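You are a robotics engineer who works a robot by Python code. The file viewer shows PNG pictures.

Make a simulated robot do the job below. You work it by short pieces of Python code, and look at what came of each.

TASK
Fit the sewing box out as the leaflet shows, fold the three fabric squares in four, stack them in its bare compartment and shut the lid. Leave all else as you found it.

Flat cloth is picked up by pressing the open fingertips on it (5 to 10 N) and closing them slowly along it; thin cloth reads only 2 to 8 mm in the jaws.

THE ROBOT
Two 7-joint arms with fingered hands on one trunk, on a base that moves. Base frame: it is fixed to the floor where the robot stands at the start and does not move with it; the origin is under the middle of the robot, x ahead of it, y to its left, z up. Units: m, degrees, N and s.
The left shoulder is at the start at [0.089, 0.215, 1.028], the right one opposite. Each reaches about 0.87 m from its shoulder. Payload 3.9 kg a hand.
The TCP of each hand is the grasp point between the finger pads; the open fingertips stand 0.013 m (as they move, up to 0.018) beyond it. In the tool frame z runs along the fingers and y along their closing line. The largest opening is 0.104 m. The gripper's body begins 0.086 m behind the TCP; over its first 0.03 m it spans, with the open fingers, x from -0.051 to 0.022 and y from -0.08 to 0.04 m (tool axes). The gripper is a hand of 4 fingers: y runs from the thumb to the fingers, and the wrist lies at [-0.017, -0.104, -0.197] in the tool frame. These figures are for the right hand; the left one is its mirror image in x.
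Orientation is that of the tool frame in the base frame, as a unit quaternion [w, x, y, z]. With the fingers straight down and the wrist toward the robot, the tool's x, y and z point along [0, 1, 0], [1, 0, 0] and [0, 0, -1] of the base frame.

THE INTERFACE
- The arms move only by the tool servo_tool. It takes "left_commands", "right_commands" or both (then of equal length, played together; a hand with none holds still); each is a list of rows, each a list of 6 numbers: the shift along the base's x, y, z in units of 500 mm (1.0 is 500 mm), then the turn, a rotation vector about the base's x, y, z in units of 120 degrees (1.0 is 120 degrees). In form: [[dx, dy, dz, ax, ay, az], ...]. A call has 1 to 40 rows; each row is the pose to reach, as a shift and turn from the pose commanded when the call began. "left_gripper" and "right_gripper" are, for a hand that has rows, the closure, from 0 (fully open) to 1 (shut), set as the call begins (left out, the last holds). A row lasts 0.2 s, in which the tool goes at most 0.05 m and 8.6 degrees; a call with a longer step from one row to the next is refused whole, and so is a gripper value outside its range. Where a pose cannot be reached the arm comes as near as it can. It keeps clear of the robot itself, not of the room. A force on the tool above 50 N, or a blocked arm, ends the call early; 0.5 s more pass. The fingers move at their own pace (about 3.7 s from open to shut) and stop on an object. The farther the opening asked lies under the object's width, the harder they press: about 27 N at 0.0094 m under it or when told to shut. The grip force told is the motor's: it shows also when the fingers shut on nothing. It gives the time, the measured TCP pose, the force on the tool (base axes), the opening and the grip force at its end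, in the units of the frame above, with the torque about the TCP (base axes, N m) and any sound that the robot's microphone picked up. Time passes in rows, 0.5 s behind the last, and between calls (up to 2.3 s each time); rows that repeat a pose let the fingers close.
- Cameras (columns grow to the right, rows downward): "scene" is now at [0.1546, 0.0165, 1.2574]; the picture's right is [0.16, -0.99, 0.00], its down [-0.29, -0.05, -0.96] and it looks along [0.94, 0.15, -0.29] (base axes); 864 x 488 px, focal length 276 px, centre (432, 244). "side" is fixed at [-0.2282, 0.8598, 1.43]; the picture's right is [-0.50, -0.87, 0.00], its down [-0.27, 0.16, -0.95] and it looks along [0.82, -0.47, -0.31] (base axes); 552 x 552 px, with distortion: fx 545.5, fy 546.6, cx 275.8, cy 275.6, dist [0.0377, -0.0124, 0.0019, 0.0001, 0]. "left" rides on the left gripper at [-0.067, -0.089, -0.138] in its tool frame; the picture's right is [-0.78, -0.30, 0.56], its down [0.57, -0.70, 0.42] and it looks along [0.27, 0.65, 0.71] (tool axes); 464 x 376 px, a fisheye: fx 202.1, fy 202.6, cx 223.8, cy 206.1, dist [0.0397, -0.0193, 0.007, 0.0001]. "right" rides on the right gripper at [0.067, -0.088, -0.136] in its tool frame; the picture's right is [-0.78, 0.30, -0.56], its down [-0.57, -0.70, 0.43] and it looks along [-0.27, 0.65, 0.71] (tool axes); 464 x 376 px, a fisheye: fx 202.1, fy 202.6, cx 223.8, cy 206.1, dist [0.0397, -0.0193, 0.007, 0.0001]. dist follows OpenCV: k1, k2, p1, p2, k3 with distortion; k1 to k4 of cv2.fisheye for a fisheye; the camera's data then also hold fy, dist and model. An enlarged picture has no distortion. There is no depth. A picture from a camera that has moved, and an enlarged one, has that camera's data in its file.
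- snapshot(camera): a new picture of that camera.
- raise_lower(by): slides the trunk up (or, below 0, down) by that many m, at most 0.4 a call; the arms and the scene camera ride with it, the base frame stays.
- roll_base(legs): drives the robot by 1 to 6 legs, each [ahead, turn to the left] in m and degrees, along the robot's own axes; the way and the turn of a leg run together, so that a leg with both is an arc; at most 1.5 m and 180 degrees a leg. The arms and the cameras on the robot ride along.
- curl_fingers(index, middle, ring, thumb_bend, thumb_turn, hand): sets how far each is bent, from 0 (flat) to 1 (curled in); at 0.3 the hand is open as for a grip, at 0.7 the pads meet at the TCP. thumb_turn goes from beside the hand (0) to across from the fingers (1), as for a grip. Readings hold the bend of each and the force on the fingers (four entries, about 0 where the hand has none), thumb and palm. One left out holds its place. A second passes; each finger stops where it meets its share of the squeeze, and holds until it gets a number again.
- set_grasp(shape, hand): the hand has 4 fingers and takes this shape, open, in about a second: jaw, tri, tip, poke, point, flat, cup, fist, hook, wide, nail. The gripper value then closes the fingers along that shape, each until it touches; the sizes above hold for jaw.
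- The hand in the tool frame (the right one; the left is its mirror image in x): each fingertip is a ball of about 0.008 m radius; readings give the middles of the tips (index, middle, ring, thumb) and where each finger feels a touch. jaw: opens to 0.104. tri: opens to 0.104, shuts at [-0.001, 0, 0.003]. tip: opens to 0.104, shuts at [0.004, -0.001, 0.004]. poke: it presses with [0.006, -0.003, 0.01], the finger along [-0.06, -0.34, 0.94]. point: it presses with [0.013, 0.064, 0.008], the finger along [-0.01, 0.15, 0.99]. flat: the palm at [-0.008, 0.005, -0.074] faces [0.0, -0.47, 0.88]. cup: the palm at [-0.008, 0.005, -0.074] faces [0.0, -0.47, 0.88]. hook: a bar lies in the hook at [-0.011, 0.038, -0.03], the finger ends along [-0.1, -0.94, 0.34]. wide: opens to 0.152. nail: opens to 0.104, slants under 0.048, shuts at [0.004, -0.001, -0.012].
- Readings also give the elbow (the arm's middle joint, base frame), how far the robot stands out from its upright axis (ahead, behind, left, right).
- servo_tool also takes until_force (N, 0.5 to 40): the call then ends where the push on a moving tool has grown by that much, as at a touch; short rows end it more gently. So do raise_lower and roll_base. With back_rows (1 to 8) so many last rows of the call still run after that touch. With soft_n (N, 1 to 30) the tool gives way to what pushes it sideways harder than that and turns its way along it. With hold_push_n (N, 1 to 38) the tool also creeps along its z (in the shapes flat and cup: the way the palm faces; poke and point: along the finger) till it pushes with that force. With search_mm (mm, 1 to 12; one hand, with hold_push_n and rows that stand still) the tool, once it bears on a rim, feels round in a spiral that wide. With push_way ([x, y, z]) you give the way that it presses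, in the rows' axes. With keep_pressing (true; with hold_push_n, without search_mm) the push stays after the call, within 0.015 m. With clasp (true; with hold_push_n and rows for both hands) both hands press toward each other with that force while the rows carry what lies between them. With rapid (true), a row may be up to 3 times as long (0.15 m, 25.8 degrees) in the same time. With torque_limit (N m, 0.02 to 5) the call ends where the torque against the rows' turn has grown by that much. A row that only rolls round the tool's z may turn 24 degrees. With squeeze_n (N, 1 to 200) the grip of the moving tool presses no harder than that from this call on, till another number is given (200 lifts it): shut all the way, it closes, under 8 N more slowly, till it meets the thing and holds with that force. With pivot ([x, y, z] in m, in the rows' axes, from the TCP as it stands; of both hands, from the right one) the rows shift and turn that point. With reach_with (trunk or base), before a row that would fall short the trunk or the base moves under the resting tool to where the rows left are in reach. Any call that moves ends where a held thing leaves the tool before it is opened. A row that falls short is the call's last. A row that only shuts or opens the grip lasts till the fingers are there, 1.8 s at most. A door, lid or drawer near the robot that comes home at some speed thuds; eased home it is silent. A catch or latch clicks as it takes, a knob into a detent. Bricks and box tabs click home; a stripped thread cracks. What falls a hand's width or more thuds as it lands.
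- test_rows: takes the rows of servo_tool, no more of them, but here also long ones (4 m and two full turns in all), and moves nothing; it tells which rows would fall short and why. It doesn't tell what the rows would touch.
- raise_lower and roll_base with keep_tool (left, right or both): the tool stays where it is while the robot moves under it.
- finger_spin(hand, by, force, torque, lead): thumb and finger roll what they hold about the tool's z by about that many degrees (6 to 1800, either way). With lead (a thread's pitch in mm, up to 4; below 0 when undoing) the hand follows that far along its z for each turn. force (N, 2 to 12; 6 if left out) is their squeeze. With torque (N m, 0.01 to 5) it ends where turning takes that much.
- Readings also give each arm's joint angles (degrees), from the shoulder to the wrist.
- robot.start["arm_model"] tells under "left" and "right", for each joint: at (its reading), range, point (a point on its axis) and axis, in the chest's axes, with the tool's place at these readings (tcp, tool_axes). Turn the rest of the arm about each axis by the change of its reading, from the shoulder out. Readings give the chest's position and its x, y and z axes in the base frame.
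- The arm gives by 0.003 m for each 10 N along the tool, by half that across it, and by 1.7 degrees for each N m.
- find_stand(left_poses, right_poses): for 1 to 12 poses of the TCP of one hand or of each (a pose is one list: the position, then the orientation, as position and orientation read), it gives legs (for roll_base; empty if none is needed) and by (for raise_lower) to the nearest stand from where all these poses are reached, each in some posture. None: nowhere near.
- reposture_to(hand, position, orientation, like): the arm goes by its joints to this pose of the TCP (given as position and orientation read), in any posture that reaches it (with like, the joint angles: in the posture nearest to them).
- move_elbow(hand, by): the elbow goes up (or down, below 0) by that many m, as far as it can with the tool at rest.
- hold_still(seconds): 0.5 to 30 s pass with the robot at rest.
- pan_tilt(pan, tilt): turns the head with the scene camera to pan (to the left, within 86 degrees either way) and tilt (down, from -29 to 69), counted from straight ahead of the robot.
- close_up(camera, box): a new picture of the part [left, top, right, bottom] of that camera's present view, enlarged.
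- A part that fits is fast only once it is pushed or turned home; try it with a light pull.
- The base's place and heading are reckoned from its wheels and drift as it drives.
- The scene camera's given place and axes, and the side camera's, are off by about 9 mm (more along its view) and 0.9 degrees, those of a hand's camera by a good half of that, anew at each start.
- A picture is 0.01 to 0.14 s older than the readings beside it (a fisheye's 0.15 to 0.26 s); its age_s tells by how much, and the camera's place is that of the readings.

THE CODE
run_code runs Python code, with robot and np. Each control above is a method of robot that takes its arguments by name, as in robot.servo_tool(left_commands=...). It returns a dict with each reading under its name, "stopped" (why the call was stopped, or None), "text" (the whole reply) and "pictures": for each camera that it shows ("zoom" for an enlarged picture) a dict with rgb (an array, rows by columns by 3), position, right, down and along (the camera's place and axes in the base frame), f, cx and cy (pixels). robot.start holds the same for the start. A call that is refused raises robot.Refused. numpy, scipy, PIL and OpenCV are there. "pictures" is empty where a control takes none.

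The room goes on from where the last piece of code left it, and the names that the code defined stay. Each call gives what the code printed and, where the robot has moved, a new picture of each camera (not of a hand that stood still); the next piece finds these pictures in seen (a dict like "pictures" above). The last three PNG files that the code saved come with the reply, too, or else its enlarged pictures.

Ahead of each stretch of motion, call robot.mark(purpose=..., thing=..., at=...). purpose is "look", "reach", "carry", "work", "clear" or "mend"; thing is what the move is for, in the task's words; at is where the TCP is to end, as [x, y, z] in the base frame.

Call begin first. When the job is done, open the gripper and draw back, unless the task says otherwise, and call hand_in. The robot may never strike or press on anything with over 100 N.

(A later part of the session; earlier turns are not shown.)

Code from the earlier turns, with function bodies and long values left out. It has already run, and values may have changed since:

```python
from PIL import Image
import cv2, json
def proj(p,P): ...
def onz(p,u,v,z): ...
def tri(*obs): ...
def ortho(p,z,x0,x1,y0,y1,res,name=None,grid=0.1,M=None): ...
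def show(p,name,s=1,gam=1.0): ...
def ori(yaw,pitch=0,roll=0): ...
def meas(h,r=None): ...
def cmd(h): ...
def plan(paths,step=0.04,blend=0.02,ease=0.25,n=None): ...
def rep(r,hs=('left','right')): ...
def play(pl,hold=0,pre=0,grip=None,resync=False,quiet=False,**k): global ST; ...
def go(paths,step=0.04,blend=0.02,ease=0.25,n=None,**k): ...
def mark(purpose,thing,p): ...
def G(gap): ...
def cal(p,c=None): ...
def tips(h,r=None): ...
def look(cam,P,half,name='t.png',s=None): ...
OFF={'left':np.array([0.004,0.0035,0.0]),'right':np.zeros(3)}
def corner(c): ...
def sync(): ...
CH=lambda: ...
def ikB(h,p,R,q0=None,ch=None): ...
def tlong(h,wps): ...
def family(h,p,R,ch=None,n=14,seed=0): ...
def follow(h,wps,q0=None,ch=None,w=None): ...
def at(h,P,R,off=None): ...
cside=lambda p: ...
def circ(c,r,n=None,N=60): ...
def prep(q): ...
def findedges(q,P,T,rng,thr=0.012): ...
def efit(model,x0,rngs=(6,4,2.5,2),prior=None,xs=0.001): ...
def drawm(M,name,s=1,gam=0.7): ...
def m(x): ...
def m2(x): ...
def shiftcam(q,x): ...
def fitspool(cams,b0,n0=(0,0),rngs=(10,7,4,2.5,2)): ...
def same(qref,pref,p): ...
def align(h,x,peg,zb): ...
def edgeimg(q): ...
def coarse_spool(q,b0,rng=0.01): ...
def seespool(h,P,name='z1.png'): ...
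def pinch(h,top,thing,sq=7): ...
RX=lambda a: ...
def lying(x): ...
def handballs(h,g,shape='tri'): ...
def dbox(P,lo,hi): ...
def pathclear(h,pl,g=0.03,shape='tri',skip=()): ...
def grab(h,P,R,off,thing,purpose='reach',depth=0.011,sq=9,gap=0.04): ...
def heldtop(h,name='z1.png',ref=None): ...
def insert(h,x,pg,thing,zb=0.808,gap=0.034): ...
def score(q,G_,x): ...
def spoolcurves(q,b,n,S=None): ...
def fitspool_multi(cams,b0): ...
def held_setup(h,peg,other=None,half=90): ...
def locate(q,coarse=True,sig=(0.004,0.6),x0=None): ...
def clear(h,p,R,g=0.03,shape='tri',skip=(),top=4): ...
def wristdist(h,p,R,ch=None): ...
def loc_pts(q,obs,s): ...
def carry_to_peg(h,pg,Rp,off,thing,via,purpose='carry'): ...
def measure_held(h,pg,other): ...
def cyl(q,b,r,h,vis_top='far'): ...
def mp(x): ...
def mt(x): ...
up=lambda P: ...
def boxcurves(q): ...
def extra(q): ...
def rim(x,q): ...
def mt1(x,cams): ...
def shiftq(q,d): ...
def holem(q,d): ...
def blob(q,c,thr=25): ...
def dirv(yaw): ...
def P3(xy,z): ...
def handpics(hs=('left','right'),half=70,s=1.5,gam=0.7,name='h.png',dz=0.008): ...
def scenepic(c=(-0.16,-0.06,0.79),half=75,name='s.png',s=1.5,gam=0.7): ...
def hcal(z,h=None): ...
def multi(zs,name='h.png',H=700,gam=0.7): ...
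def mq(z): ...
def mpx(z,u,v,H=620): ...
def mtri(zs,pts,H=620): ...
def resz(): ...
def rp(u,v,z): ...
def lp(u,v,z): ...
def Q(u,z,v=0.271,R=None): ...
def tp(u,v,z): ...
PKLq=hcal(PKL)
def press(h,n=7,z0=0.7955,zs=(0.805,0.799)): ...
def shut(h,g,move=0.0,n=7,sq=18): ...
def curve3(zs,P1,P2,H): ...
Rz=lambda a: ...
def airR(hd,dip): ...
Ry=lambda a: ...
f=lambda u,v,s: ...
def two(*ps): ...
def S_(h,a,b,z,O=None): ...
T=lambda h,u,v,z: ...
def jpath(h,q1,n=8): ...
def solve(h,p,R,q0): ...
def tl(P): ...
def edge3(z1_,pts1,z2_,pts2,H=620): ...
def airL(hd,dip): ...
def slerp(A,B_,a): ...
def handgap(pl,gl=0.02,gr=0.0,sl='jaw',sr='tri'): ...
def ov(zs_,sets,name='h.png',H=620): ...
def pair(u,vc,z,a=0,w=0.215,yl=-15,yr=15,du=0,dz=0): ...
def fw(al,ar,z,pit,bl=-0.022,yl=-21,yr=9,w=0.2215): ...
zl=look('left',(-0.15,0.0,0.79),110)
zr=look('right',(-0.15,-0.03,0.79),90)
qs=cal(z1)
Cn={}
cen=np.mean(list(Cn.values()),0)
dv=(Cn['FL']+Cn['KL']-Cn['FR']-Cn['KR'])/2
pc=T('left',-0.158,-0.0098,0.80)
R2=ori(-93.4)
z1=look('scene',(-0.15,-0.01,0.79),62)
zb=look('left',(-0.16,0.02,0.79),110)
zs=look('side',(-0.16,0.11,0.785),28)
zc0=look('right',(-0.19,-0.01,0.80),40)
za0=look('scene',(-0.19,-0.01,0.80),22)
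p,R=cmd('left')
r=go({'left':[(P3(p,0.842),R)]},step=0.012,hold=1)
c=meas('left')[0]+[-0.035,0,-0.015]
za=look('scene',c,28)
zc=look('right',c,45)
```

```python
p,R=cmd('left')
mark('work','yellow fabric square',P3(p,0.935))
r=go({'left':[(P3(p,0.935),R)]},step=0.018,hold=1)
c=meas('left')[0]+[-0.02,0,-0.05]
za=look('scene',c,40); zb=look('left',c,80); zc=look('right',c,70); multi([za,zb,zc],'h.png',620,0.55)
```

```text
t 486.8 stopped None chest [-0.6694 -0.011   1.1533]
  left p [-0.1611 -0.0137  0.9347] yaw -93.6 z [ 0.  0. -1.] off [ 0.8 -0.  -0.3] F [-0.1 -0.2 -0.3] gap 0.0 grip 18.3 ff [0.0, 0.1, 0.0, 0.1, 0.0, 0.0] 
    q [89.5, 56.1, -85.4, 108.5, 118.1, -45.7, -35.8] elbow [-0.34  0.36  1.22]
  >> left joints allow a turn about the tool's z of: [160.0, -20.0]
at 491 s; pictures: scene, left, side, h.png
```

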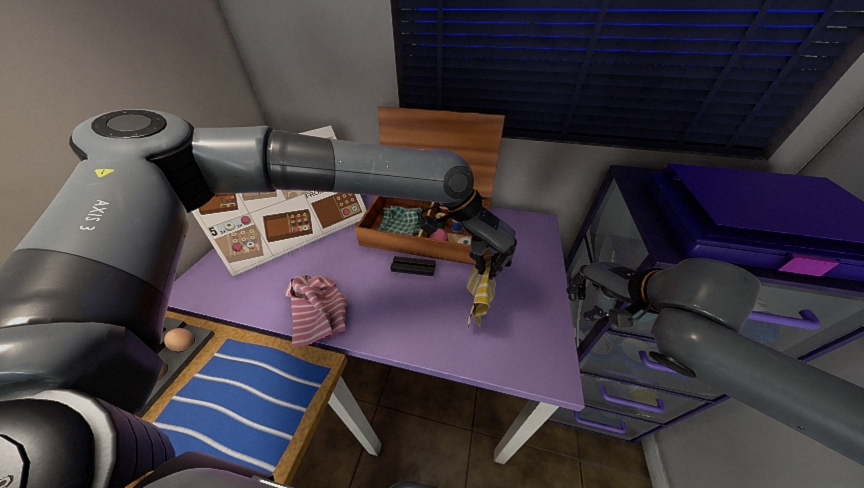

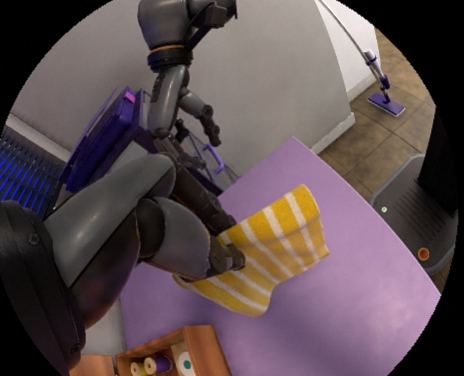

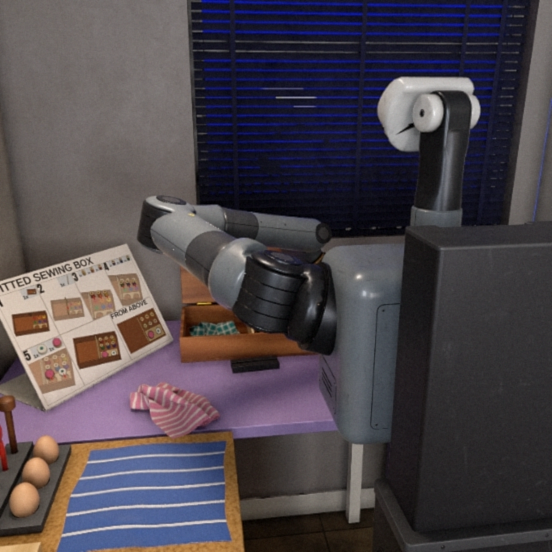

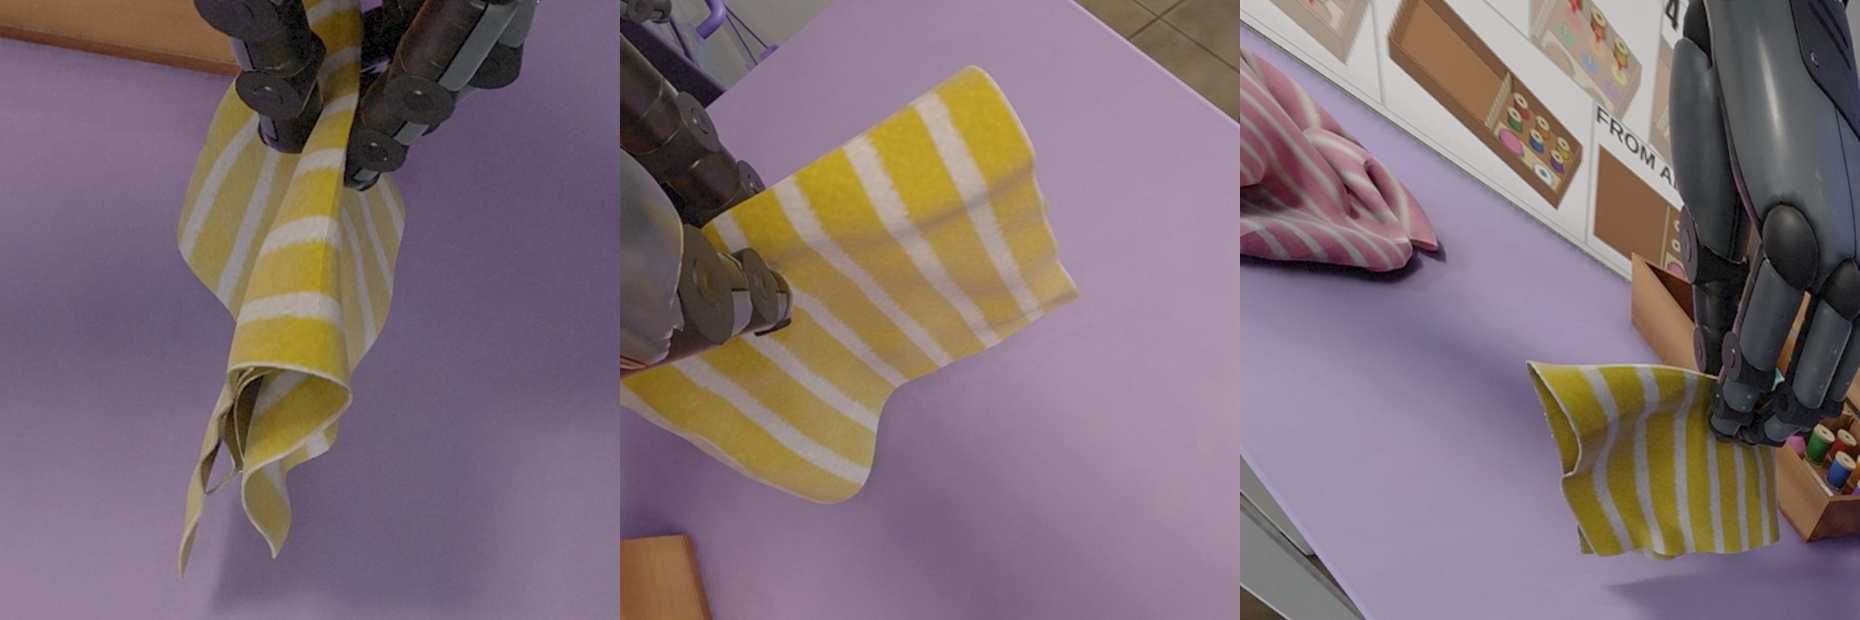

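```python
p0,R=meas('left'); p0=p0+OFF['left']
for n,pts in dict(thumbCorner=[(181,578),(1078,296),(1582,553)],fingerCorner=[(274,558),None,(1601,556)],crestEnd=[(230,372),(975,66),(1529,362)],creaseL=[(180,245),(850,495),None]).items():
    P,e=mtri([za,zb,zc],pts); print(n,(R.T@(P-p0)).round(3),e)
zg=look('scene',(0.12,0.27,0.80),28); zs=look('side',(0.12,0.27,0.81),42); multi([zg,zs],'h.png',800,0.6)
def Yq(u,z,pit=0,v=0.279,yaw=0): return (np.array([u,v,z]),ori(yaw,pit))
pa={'left':[Yq(-0.135,0.95,0,0.11,-60),Yq(-0.09,0.948,0,0.255,-12),Yq(-0.045,0.93),Yq(0,0.897),Yq(0.05,0.88),Yq(0.07,0.874),Yq(0.11,0.864),Yq(0.143,0.845,5),Yq(0.153,0.827,10)]}
pathclear('left',plan(pa,step=0.02)['left'],0,'jaw'); print(tlong('left',pa['left']))
```

```text
thumbCorner [-0.068 -0.014  0.119] [1.2 1.5 2.5]
fingerCorner [-0.065  0.008  0.098] [2.5 2.5]
crestEnd [-0.081 -0.001 -0.007] [9.8 8.  4. ]
creaseL [ 0.043 -0.039  0.117] [0.6 0.6]
{'floor': (27, 0, 48), 'front': (30, 0, 35), 'back': (31, 18, 48), 'table': (35, 0, 48), 'lid': (40, 18, 48), 'lwall': (41, 19, 42)}
every row is in reach
at 498 s; pictures: scene, side, h.png
```

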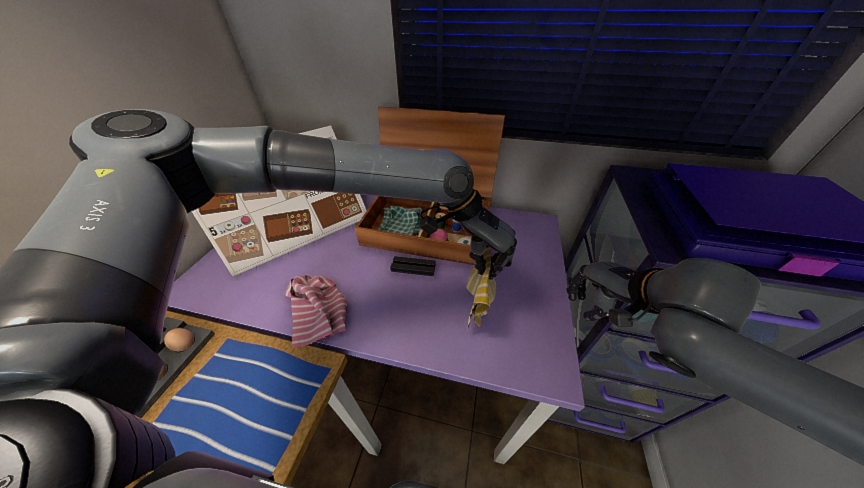

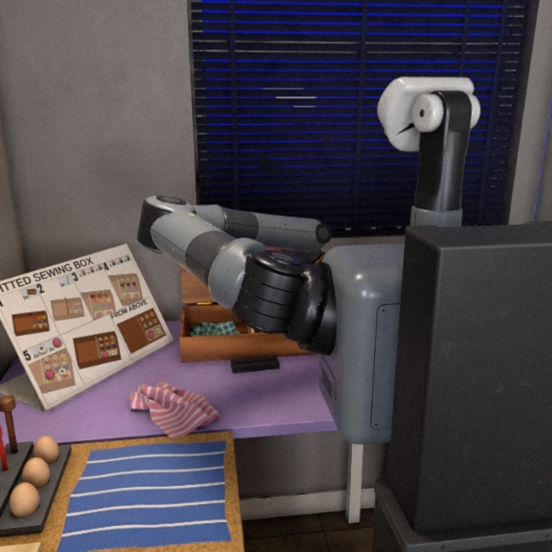

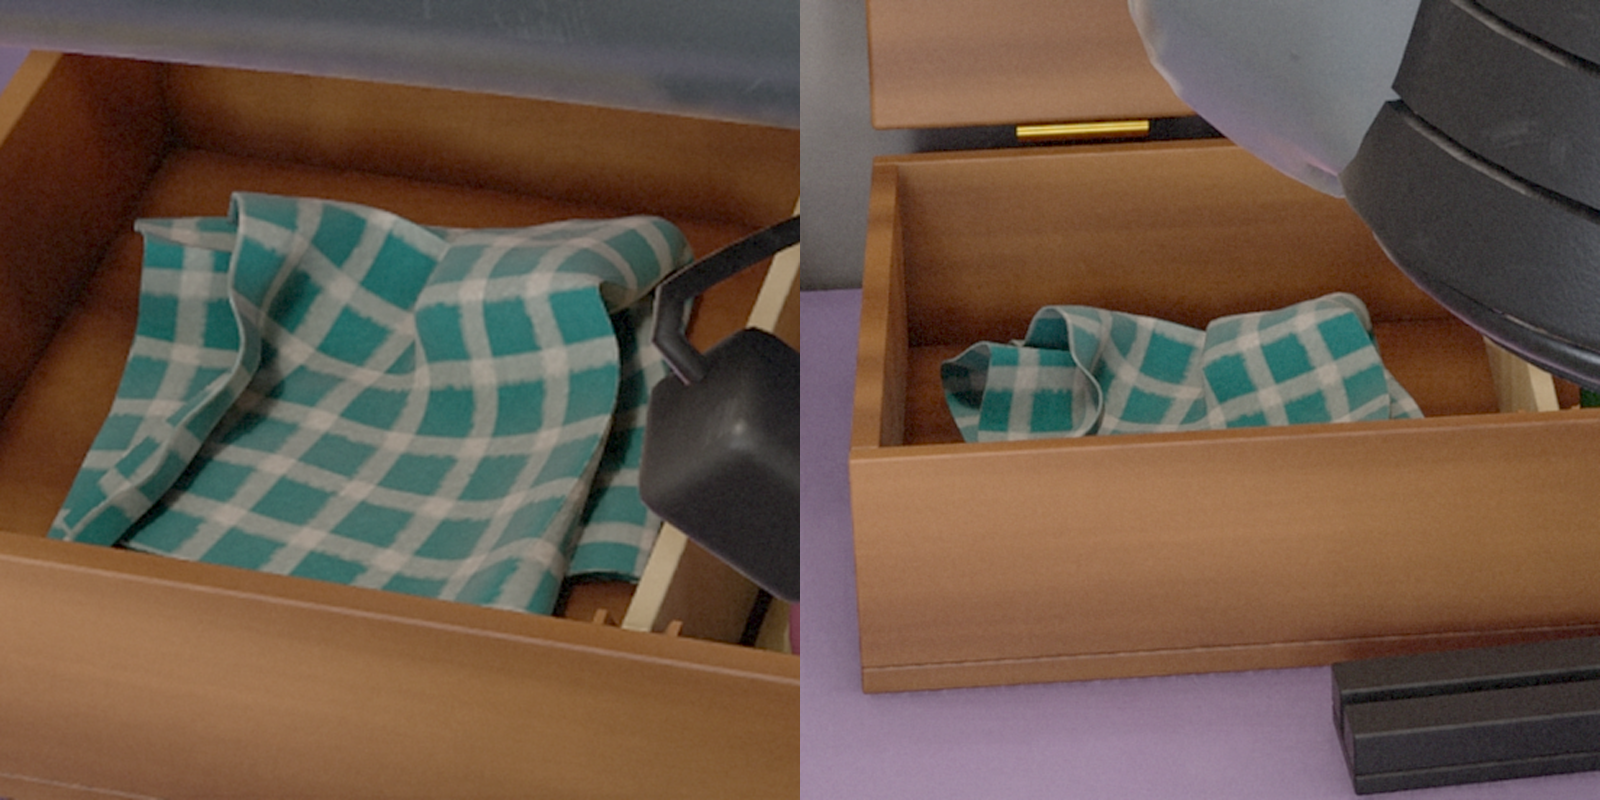

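```python
pa={'left':[Yq(-0.135,0.952,0,0.11,-60),Yq(-0.09,0.95,0,0.255,-12),Yq(-0.045,0.932,v=0.28),Yq(0,0.90,v=0.28)]}
mark('carry','yellow fabric square',[0.153,0.28,0.827])
pa['left']+= [Yq(0.05,0.882,v=0.28),Yq(0.075,0.876,v=0.28),Yq(0.112,0.866,v=0.28),Yq(0.143,0.846,5,v=0.28),Yq(0.153,0.830,10,v=0.28)]
pl=plan(pa,step=0.021,ease=0.15); print(len(pl['left']))
if len(pl['left'])<=39:
    r=play(pl,hold=1)
else:
    r=play({'left':pl['left'][:20]},quiet=True); r=play({'left':pl['left'][20:]},hold=1)
c=np.array([0.11,0.27,0.81])
zg=look('scene',c,34); zb=look('left',c,100); zs=look('side',c,48); multi([zg,zb,zs],'h.png',620,0.6)
```

```text
43
t 508.6 stopped None chest [-0.6694 -0.0108  1.1533]
  left p [0.1534 0.2803 0.8294] yaw 0.3 z [ 0.175  0.003 -0.985] off [ 0.4  0.3 -0.6] F [-0.5 -0.4  0. ] gap 0.0 grip 18.2 ff [0.0, 0.0, 0.0, 0.1, 0.0, 0.0] 
    q [76.4, 39.4, -103.4, 46.2, 73.2, -19.8, 47.8] elbow [-0.32  0.31  1.12]
  >> left joints allow a turn about the tool's z of: [0.0, -50.0]
at 509 s; pictures: scene, left, side, h.png
```

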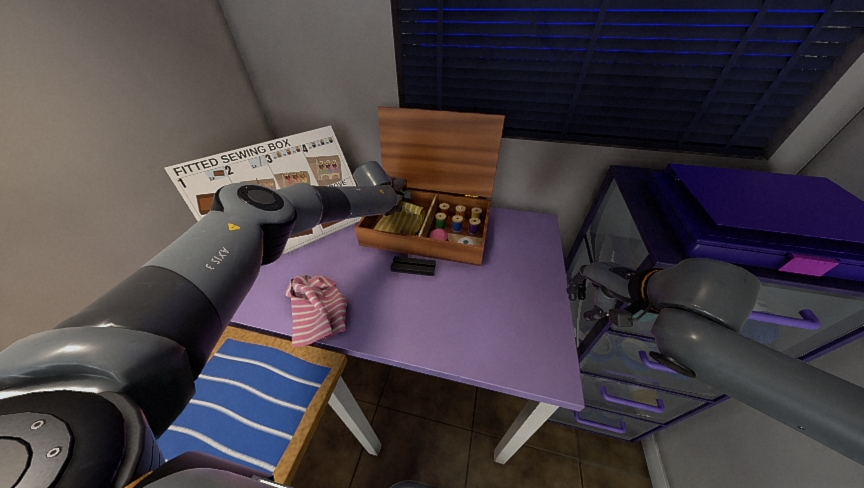

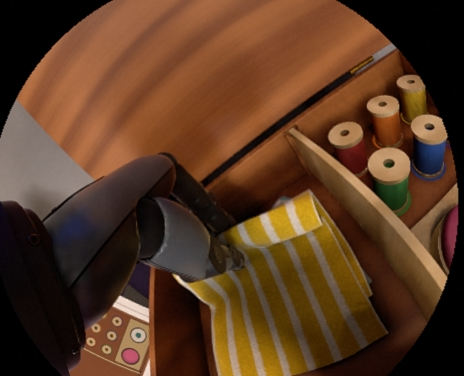

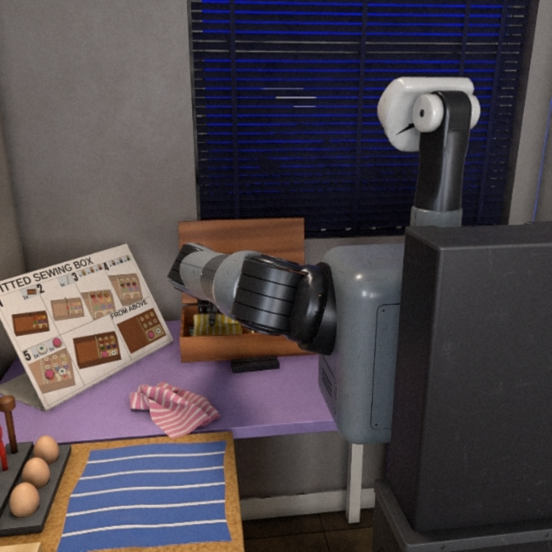

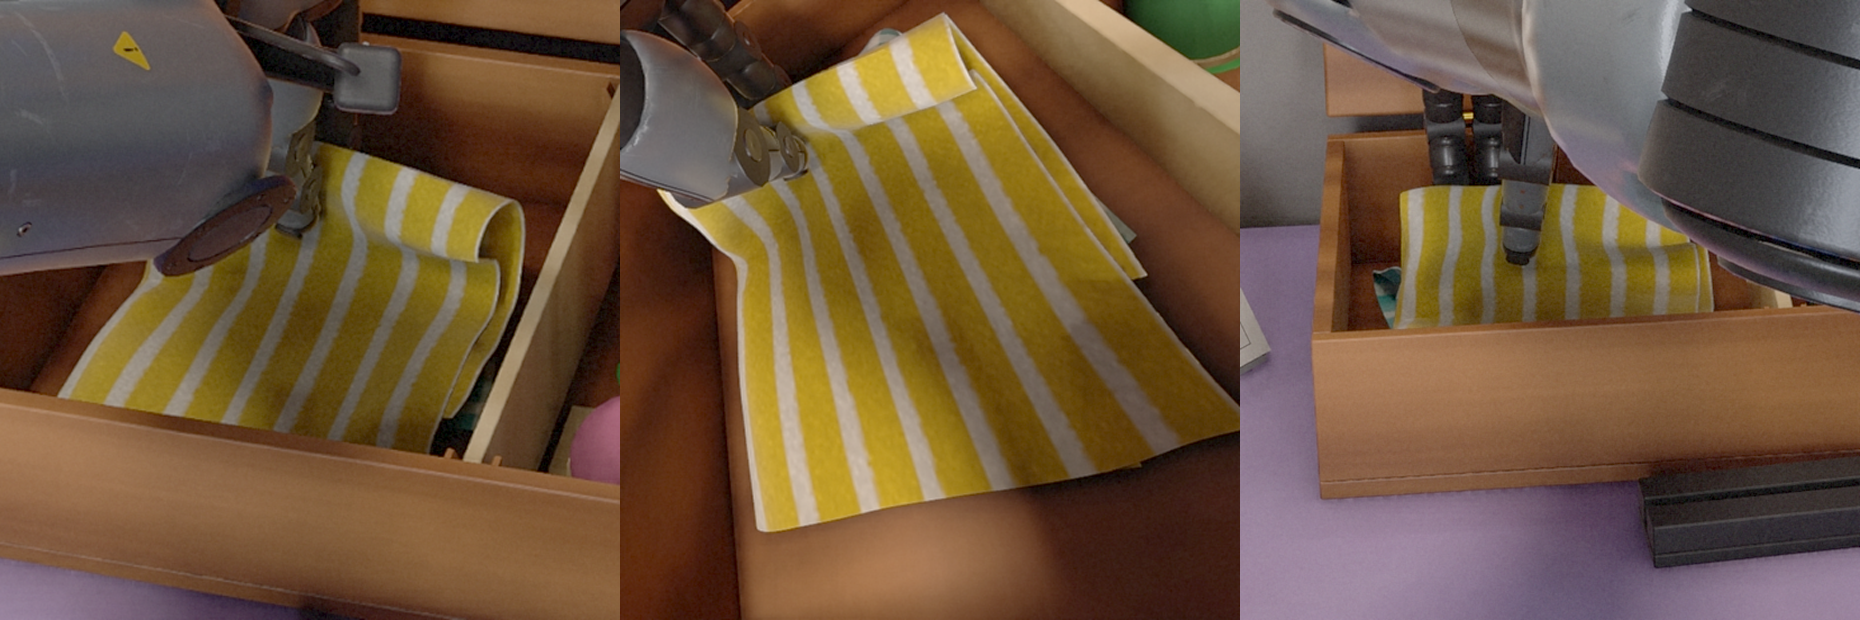

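```python
mark('clear','yellow fabric square',[0.10,0.28,0.93])
r=play({'left':[Yq(0.156,0.824,11,v=0.28),Yq(0.158,0.819,12,v=0.28)]},quiet=True); print(r['left_ft_force'])
r=play({'left':[Yq(0.159,0.819,12,v=0.28),Yq(0.161,0.819,13,v=0.28),Yq(0.163,0.821,14,v=0.28),Yq(0.165,0.826,15,v=0.28),Yq(0.165,0.836,15,v=0.28),Yq(0.162,0.852,15,v=0.28),Yq(0.152,0.873,13,v=0.28),Yq(0.135,0.895,10,v=0.282),Yq(0.115,0.912,7,v=0.285),Yq(0.10,0.92,5,v=0.288)]},grip={'left':G(0.034)})
c=np.array([0.115,0.27,0.81])
zg=look('scene',c,34); zb=look('left',c,100); zs=look('side',c,48); multi([zg,zb,zs],'h.png',620,0.6)
```

```text
[-0.4, 0.0, 0.3]
t 512.7 stopped None chest [-0.6695 -0.0108  1.1534]
  left p [0.0997 0.2878 0.92  ] yaw 0.2 z [ 0.092  0.001 -0.996] off [-0.3 -0.2  0. ] F [-0.4 -0.1 -0.1] gap 0.0332 grip 0.0 ff [0.0, 0.1, 0.0, 0.0, 0.1, 0.0] 
    q [86.6, 59.2, -102.6, 75.0, 72.0, -32.1, 51.3] elbow [-0.35  0.38  1.2 ]
  >> left joints allow a turn about the tool's z of: [10.0, -80.0]
at 513 s; pictures: scene, left, side, h.png
```

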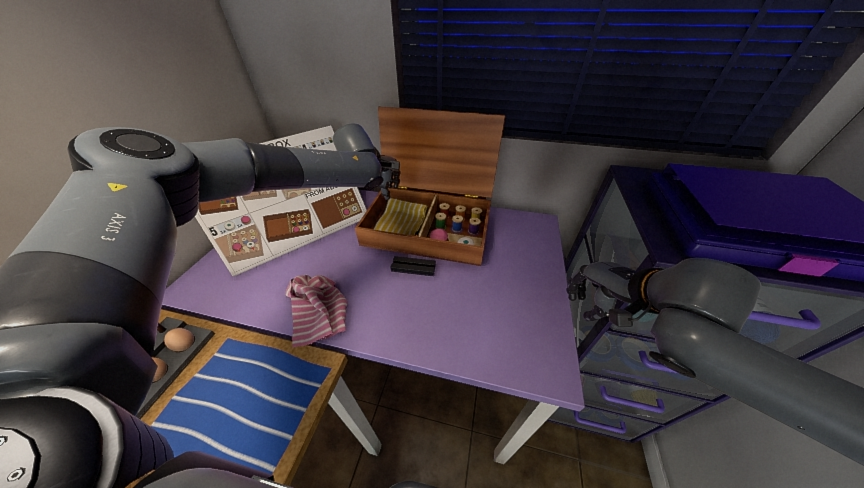

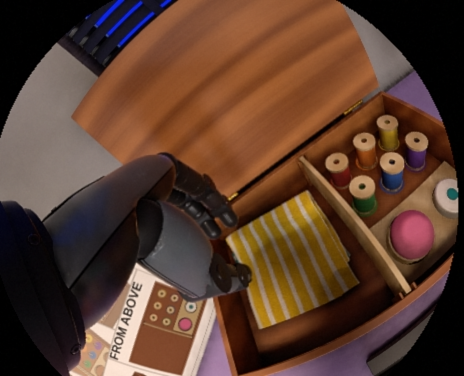

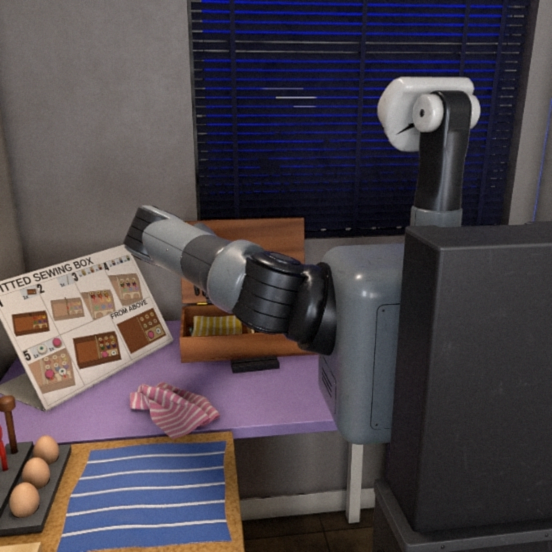

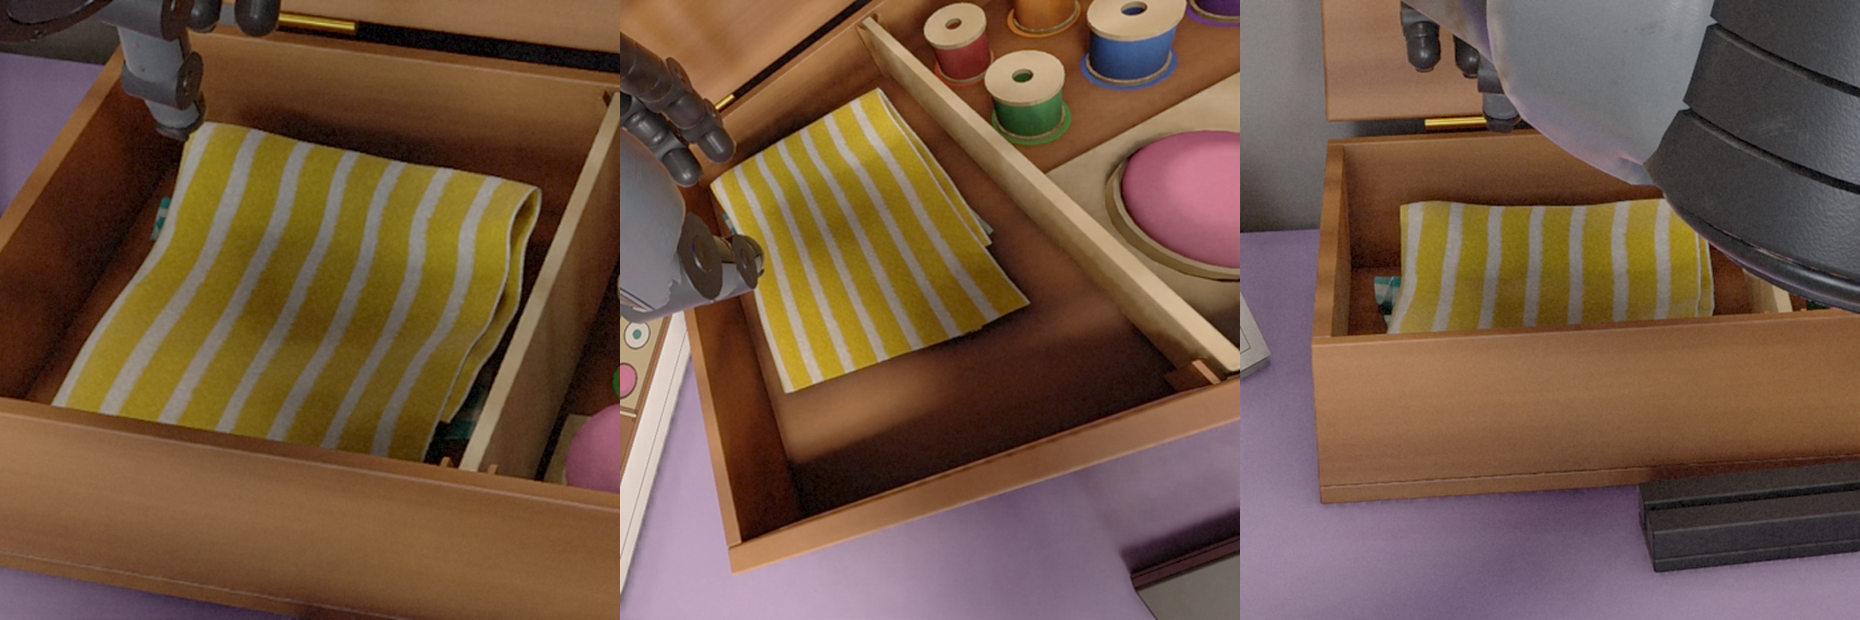

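```python
for n,pts in dict(backL=[(203,124),(712,181),(1401,206)],backR=[(540,188),(880,88),None],botCorner=[(440,423),(991,245),None]).items():
    print(n,*mtri([zg,zb,zs],pts))
q=mq(zb)
for n,px in dict(topCorner=(1030,302),frontL=(787,393),inner=(981,329)).items(): print(n,[onz(q,*mpx(zb,*px),z).round(3) for z in (0.79,0.80)])
zb2=look('left',(0.07,0.225,0.80),38); zg2=look('scene',(0.12,0.21,0.81),16); multi([zg2,zb2],'h.png',800,0.5)
```

```text
backL [0.1877 0.3342 0.8288] [1.6 3.2 2.4]
backR [0.1645 0.1989 0.8386] [0.6 0.6]
botCorner [0.0684 0.2072 0.8095] [1.9 1.9]
topCorner [array([0.046, 0.207, 0.79 ]), array([0.044, 0.208, 0.8  ])]
frontL [array([0.052, 0.344, 0.79 ]), array([0.05 , 0.339, 0.8  ])]
inner [array([0.043, 0.233, 0.79 ]), array([0.042, 0.232, 0.8  ])]
at 513 s; pictures: h.png
```

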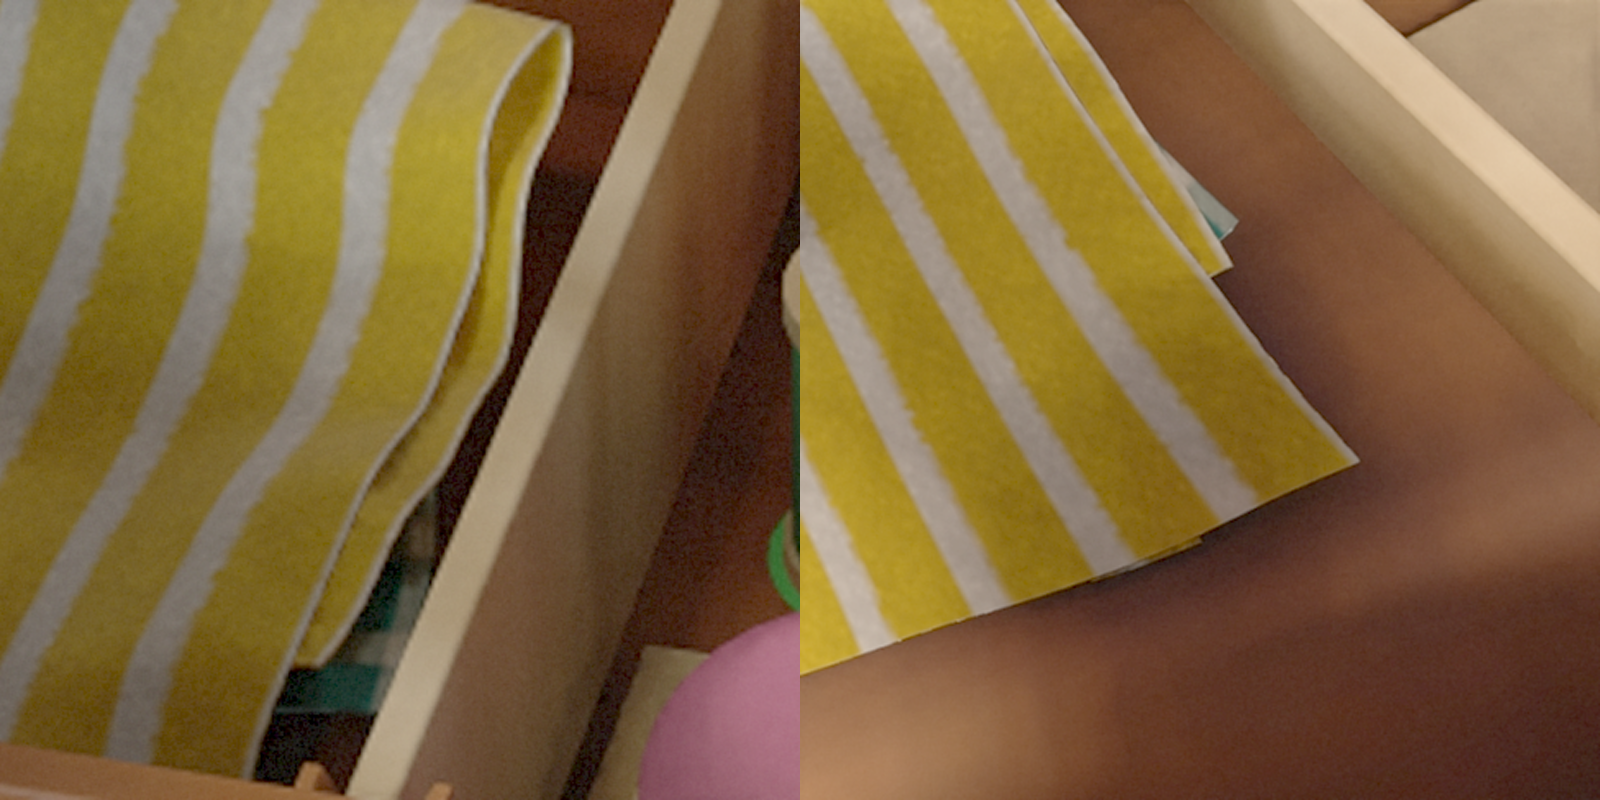

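```python
c=np.array([-0.21,0.38,0.79])
za=look('scene',c,45); zs=look('side',c,55); zr=look('right',c,30); multi([za,zs],'h.png',900,0.6); multi([zr],'g.png',700,0.6)
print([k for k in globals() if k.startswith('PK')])
im=ortho(PKLq,0.785,-0.36,-0.08,0.25,0.53,0.00035,None,grid=0.05); Image.fromarray((255*(im/255.)**0.7).astype(np.uint8)).save('a.png')
```

```text
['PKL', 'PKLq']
at 513 s; pictures: h.png, g.png, a.png
```

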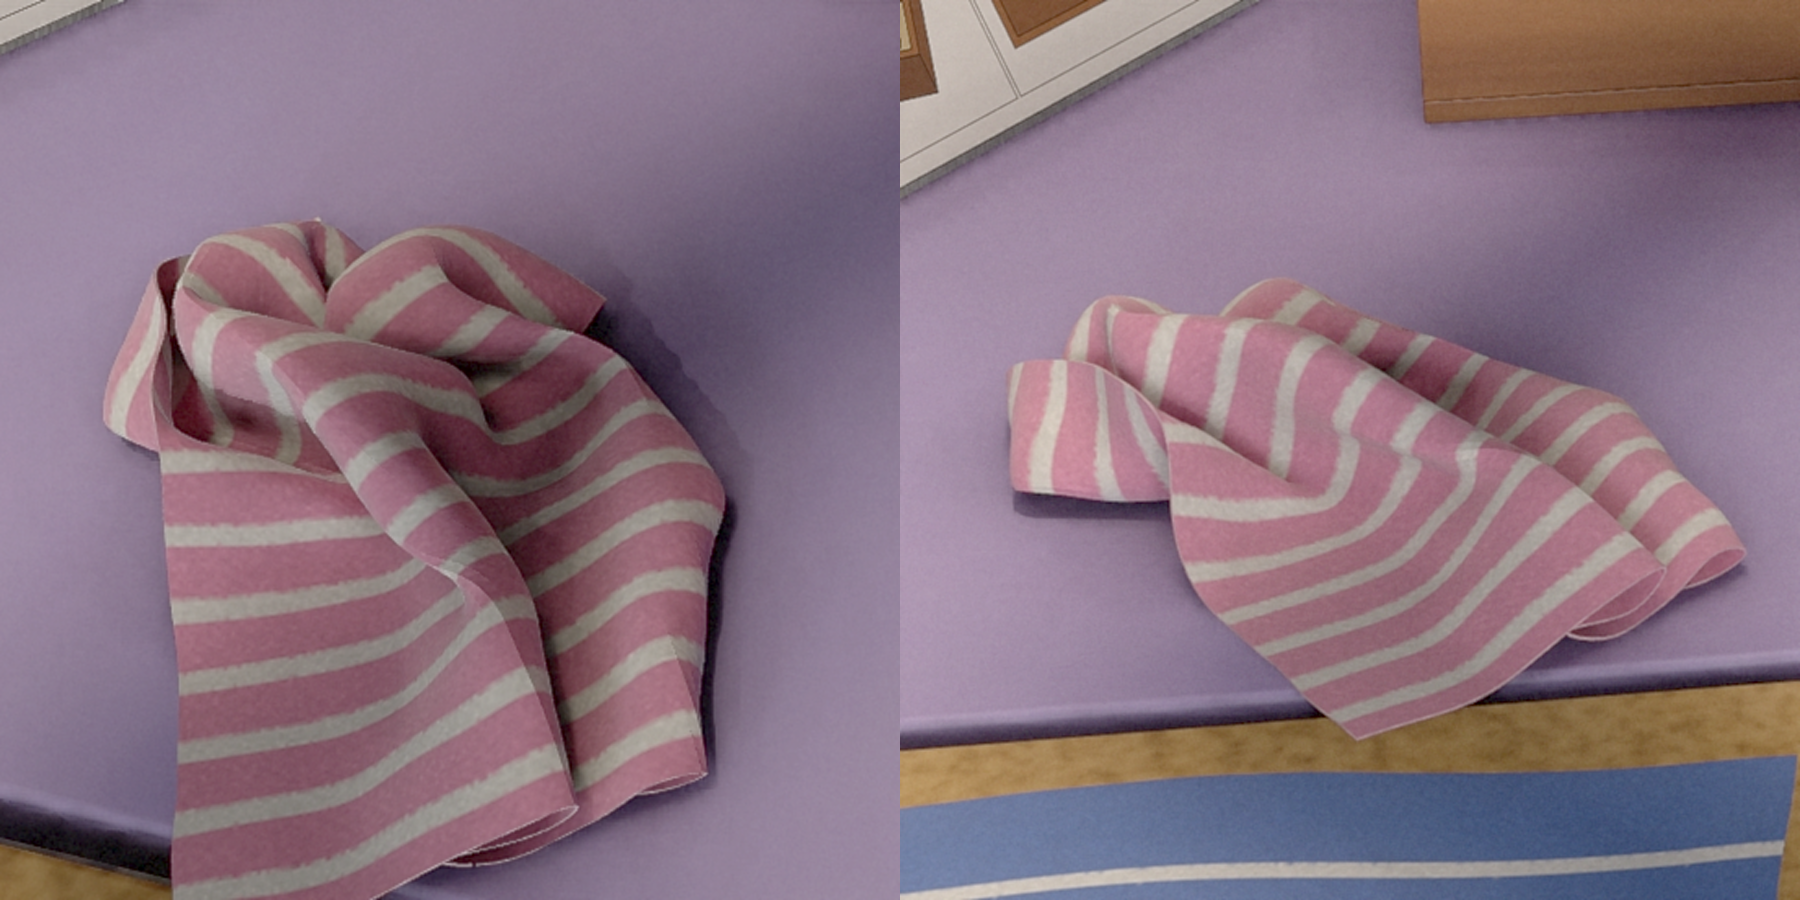

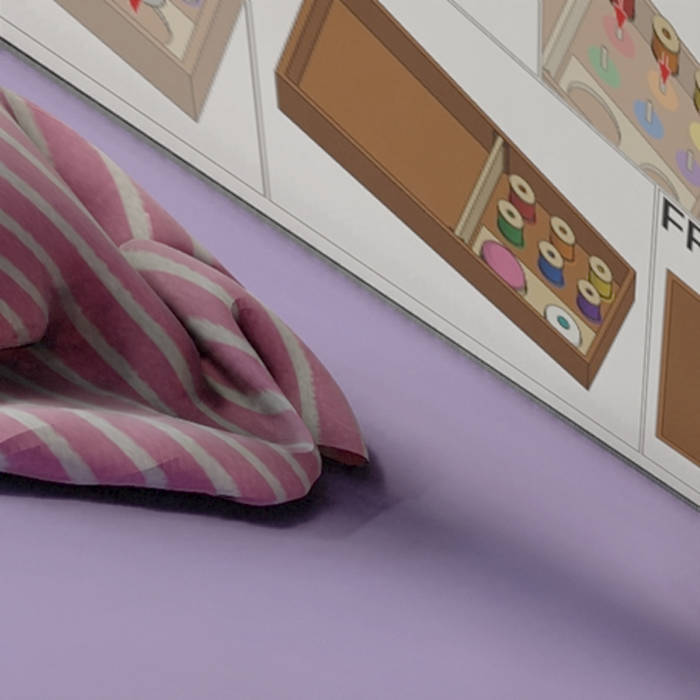

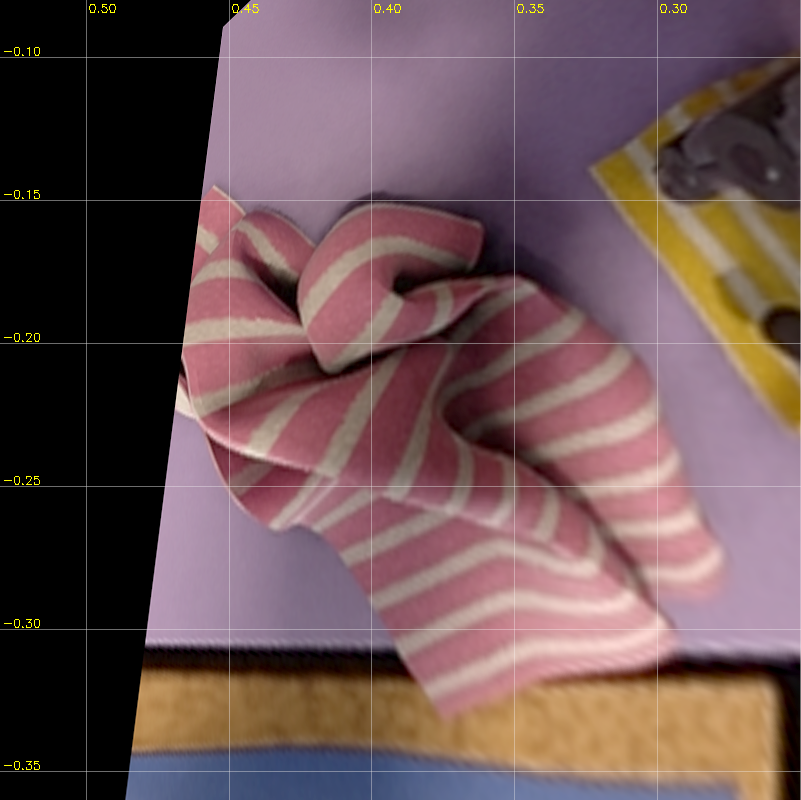

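```python
c=np.array([-0.165,0.385,0.795])
za=look('scene',c,20); zr=look('right',c,13); zs=look('side',c,26)
uv=proj(PKLq,c); print(uv,PKLq['rgb'].shape,PKLq['position'],PKLq.get('model'))
x0,y0=int(uv[0])-60,int(uv[1])-60
crop=PKLq['rgb'][max(y0,0):y0+120,max(x0,0):x0+120]; print(x0,y0,crop.shape)
multi([za,zr],'h.png',800,0.55); Image.fromarray(cv2.resize((255*(crop/255.)**0.6).astype(np.uint8),None,fx=7,fy=7,interpolation=cv2.INTER_CUBIC)).save('a.png')
```

```text
[317.4597 274.7967] (464, 464, 3) [-0.1457  0.3862  0.9466] None
257 214 (120, 120, 3)
at 513 s; pictures: h.png, a.png
```

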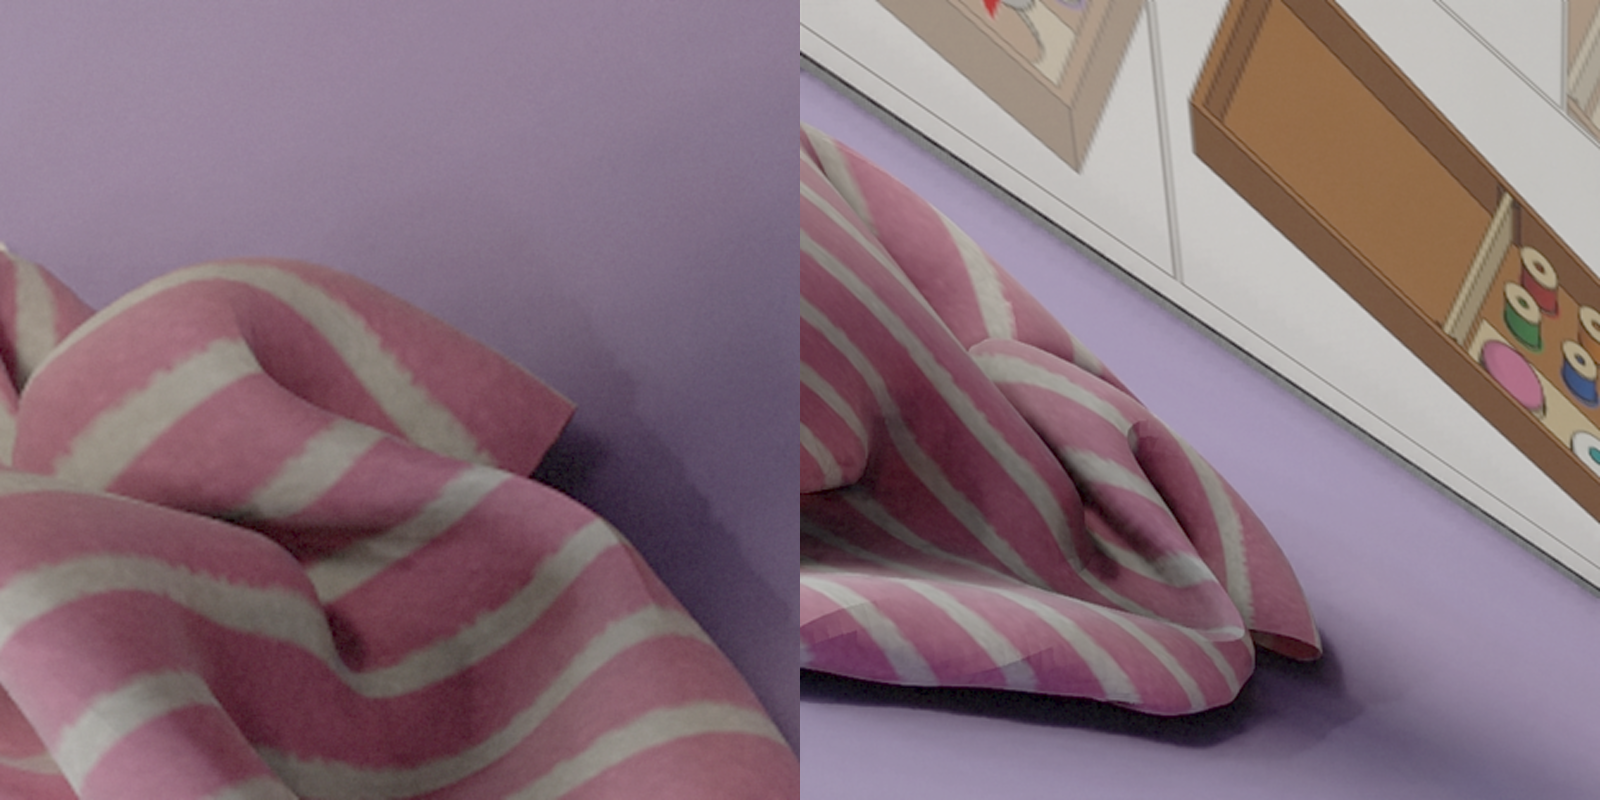

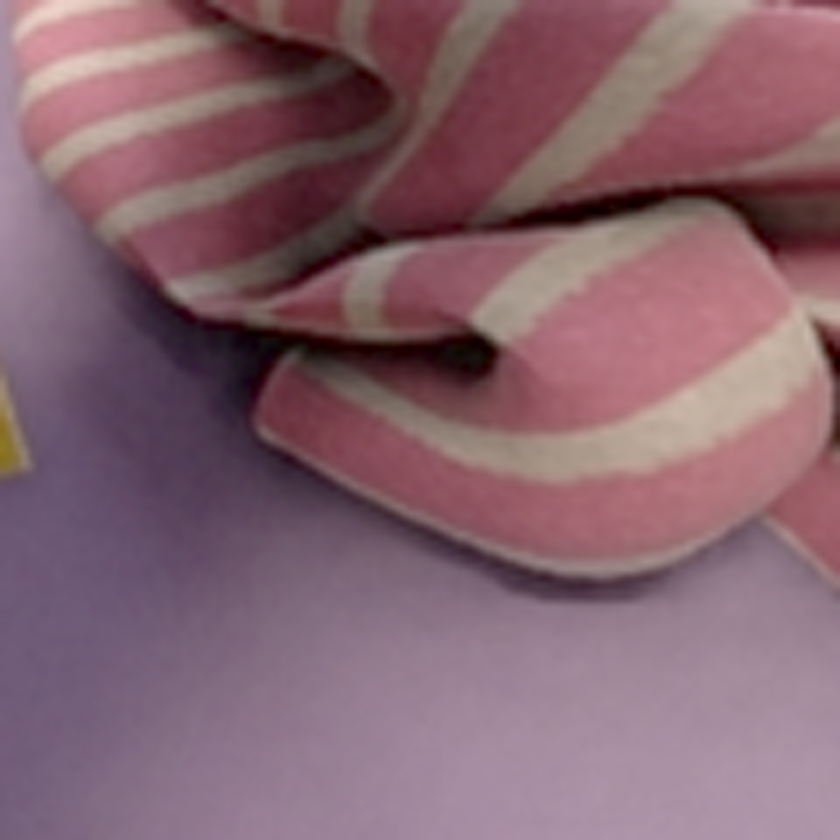

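```python
pa={'left':[(np.array([-0.03,0.31,0.925]),ori(-35,2)),(np.array([-0.16,0.365,0.895]),ori(-80,0))]}
pathclear('left',plan(pa)['left'],0.04,'tri'); print(tlong('left',pa['left']))
mark('reach','pink fabric square',pa['left'][-1][0])
ST=robot.set_grasp(shape='tri',hand='left')
r=go(pa,step=0.04,grip={'left':G(0.04)})
zb=look('left',(-0.21,0.40,0.79),115); multi([zb],'h.png',1000,0.6)
im=ortho(mq(zb),0.785,-0.36,-0.08,0.25,0.53,0.00035,None,grid=0.05); Image.fromarray((255*(im/255.)**0.7).astype(np.uint8)).save('a.png')
```

```text
{'front': (61, 0, 3), 'lwall': (78, 0, 4), 'lid': (94, 18, 0), 'table': (104, 0, 14), 'leaflet': (107, 19, 0), 'back': (109, 17, 0)}
every row is in reach
t 517.0 stopped None chest [-0.6696 -0.0108  1.1538]
  left p [-0.1596  0.3654  0.8945] yaw -79.8 z [ 0.002 -0.006 -1.   ] off [ 0.4  0.4 -0.5] F [-0.1 -0.1 -0.3] gap 0.0407 grip 0.1 ff [0.0, 0.0, 0.0, 0.0, 0.0, 0.1] 
    q [68.9, 92.0, -80.6, 94.7, 138.7, -62.2, -79.5] elbow [-0.49  0.48  1.22]
  >> left joints allow a turn about the tool's z of: [130.0, -50.0]
at 517 s; pictures: scene, left, side, h.png, a.png
```

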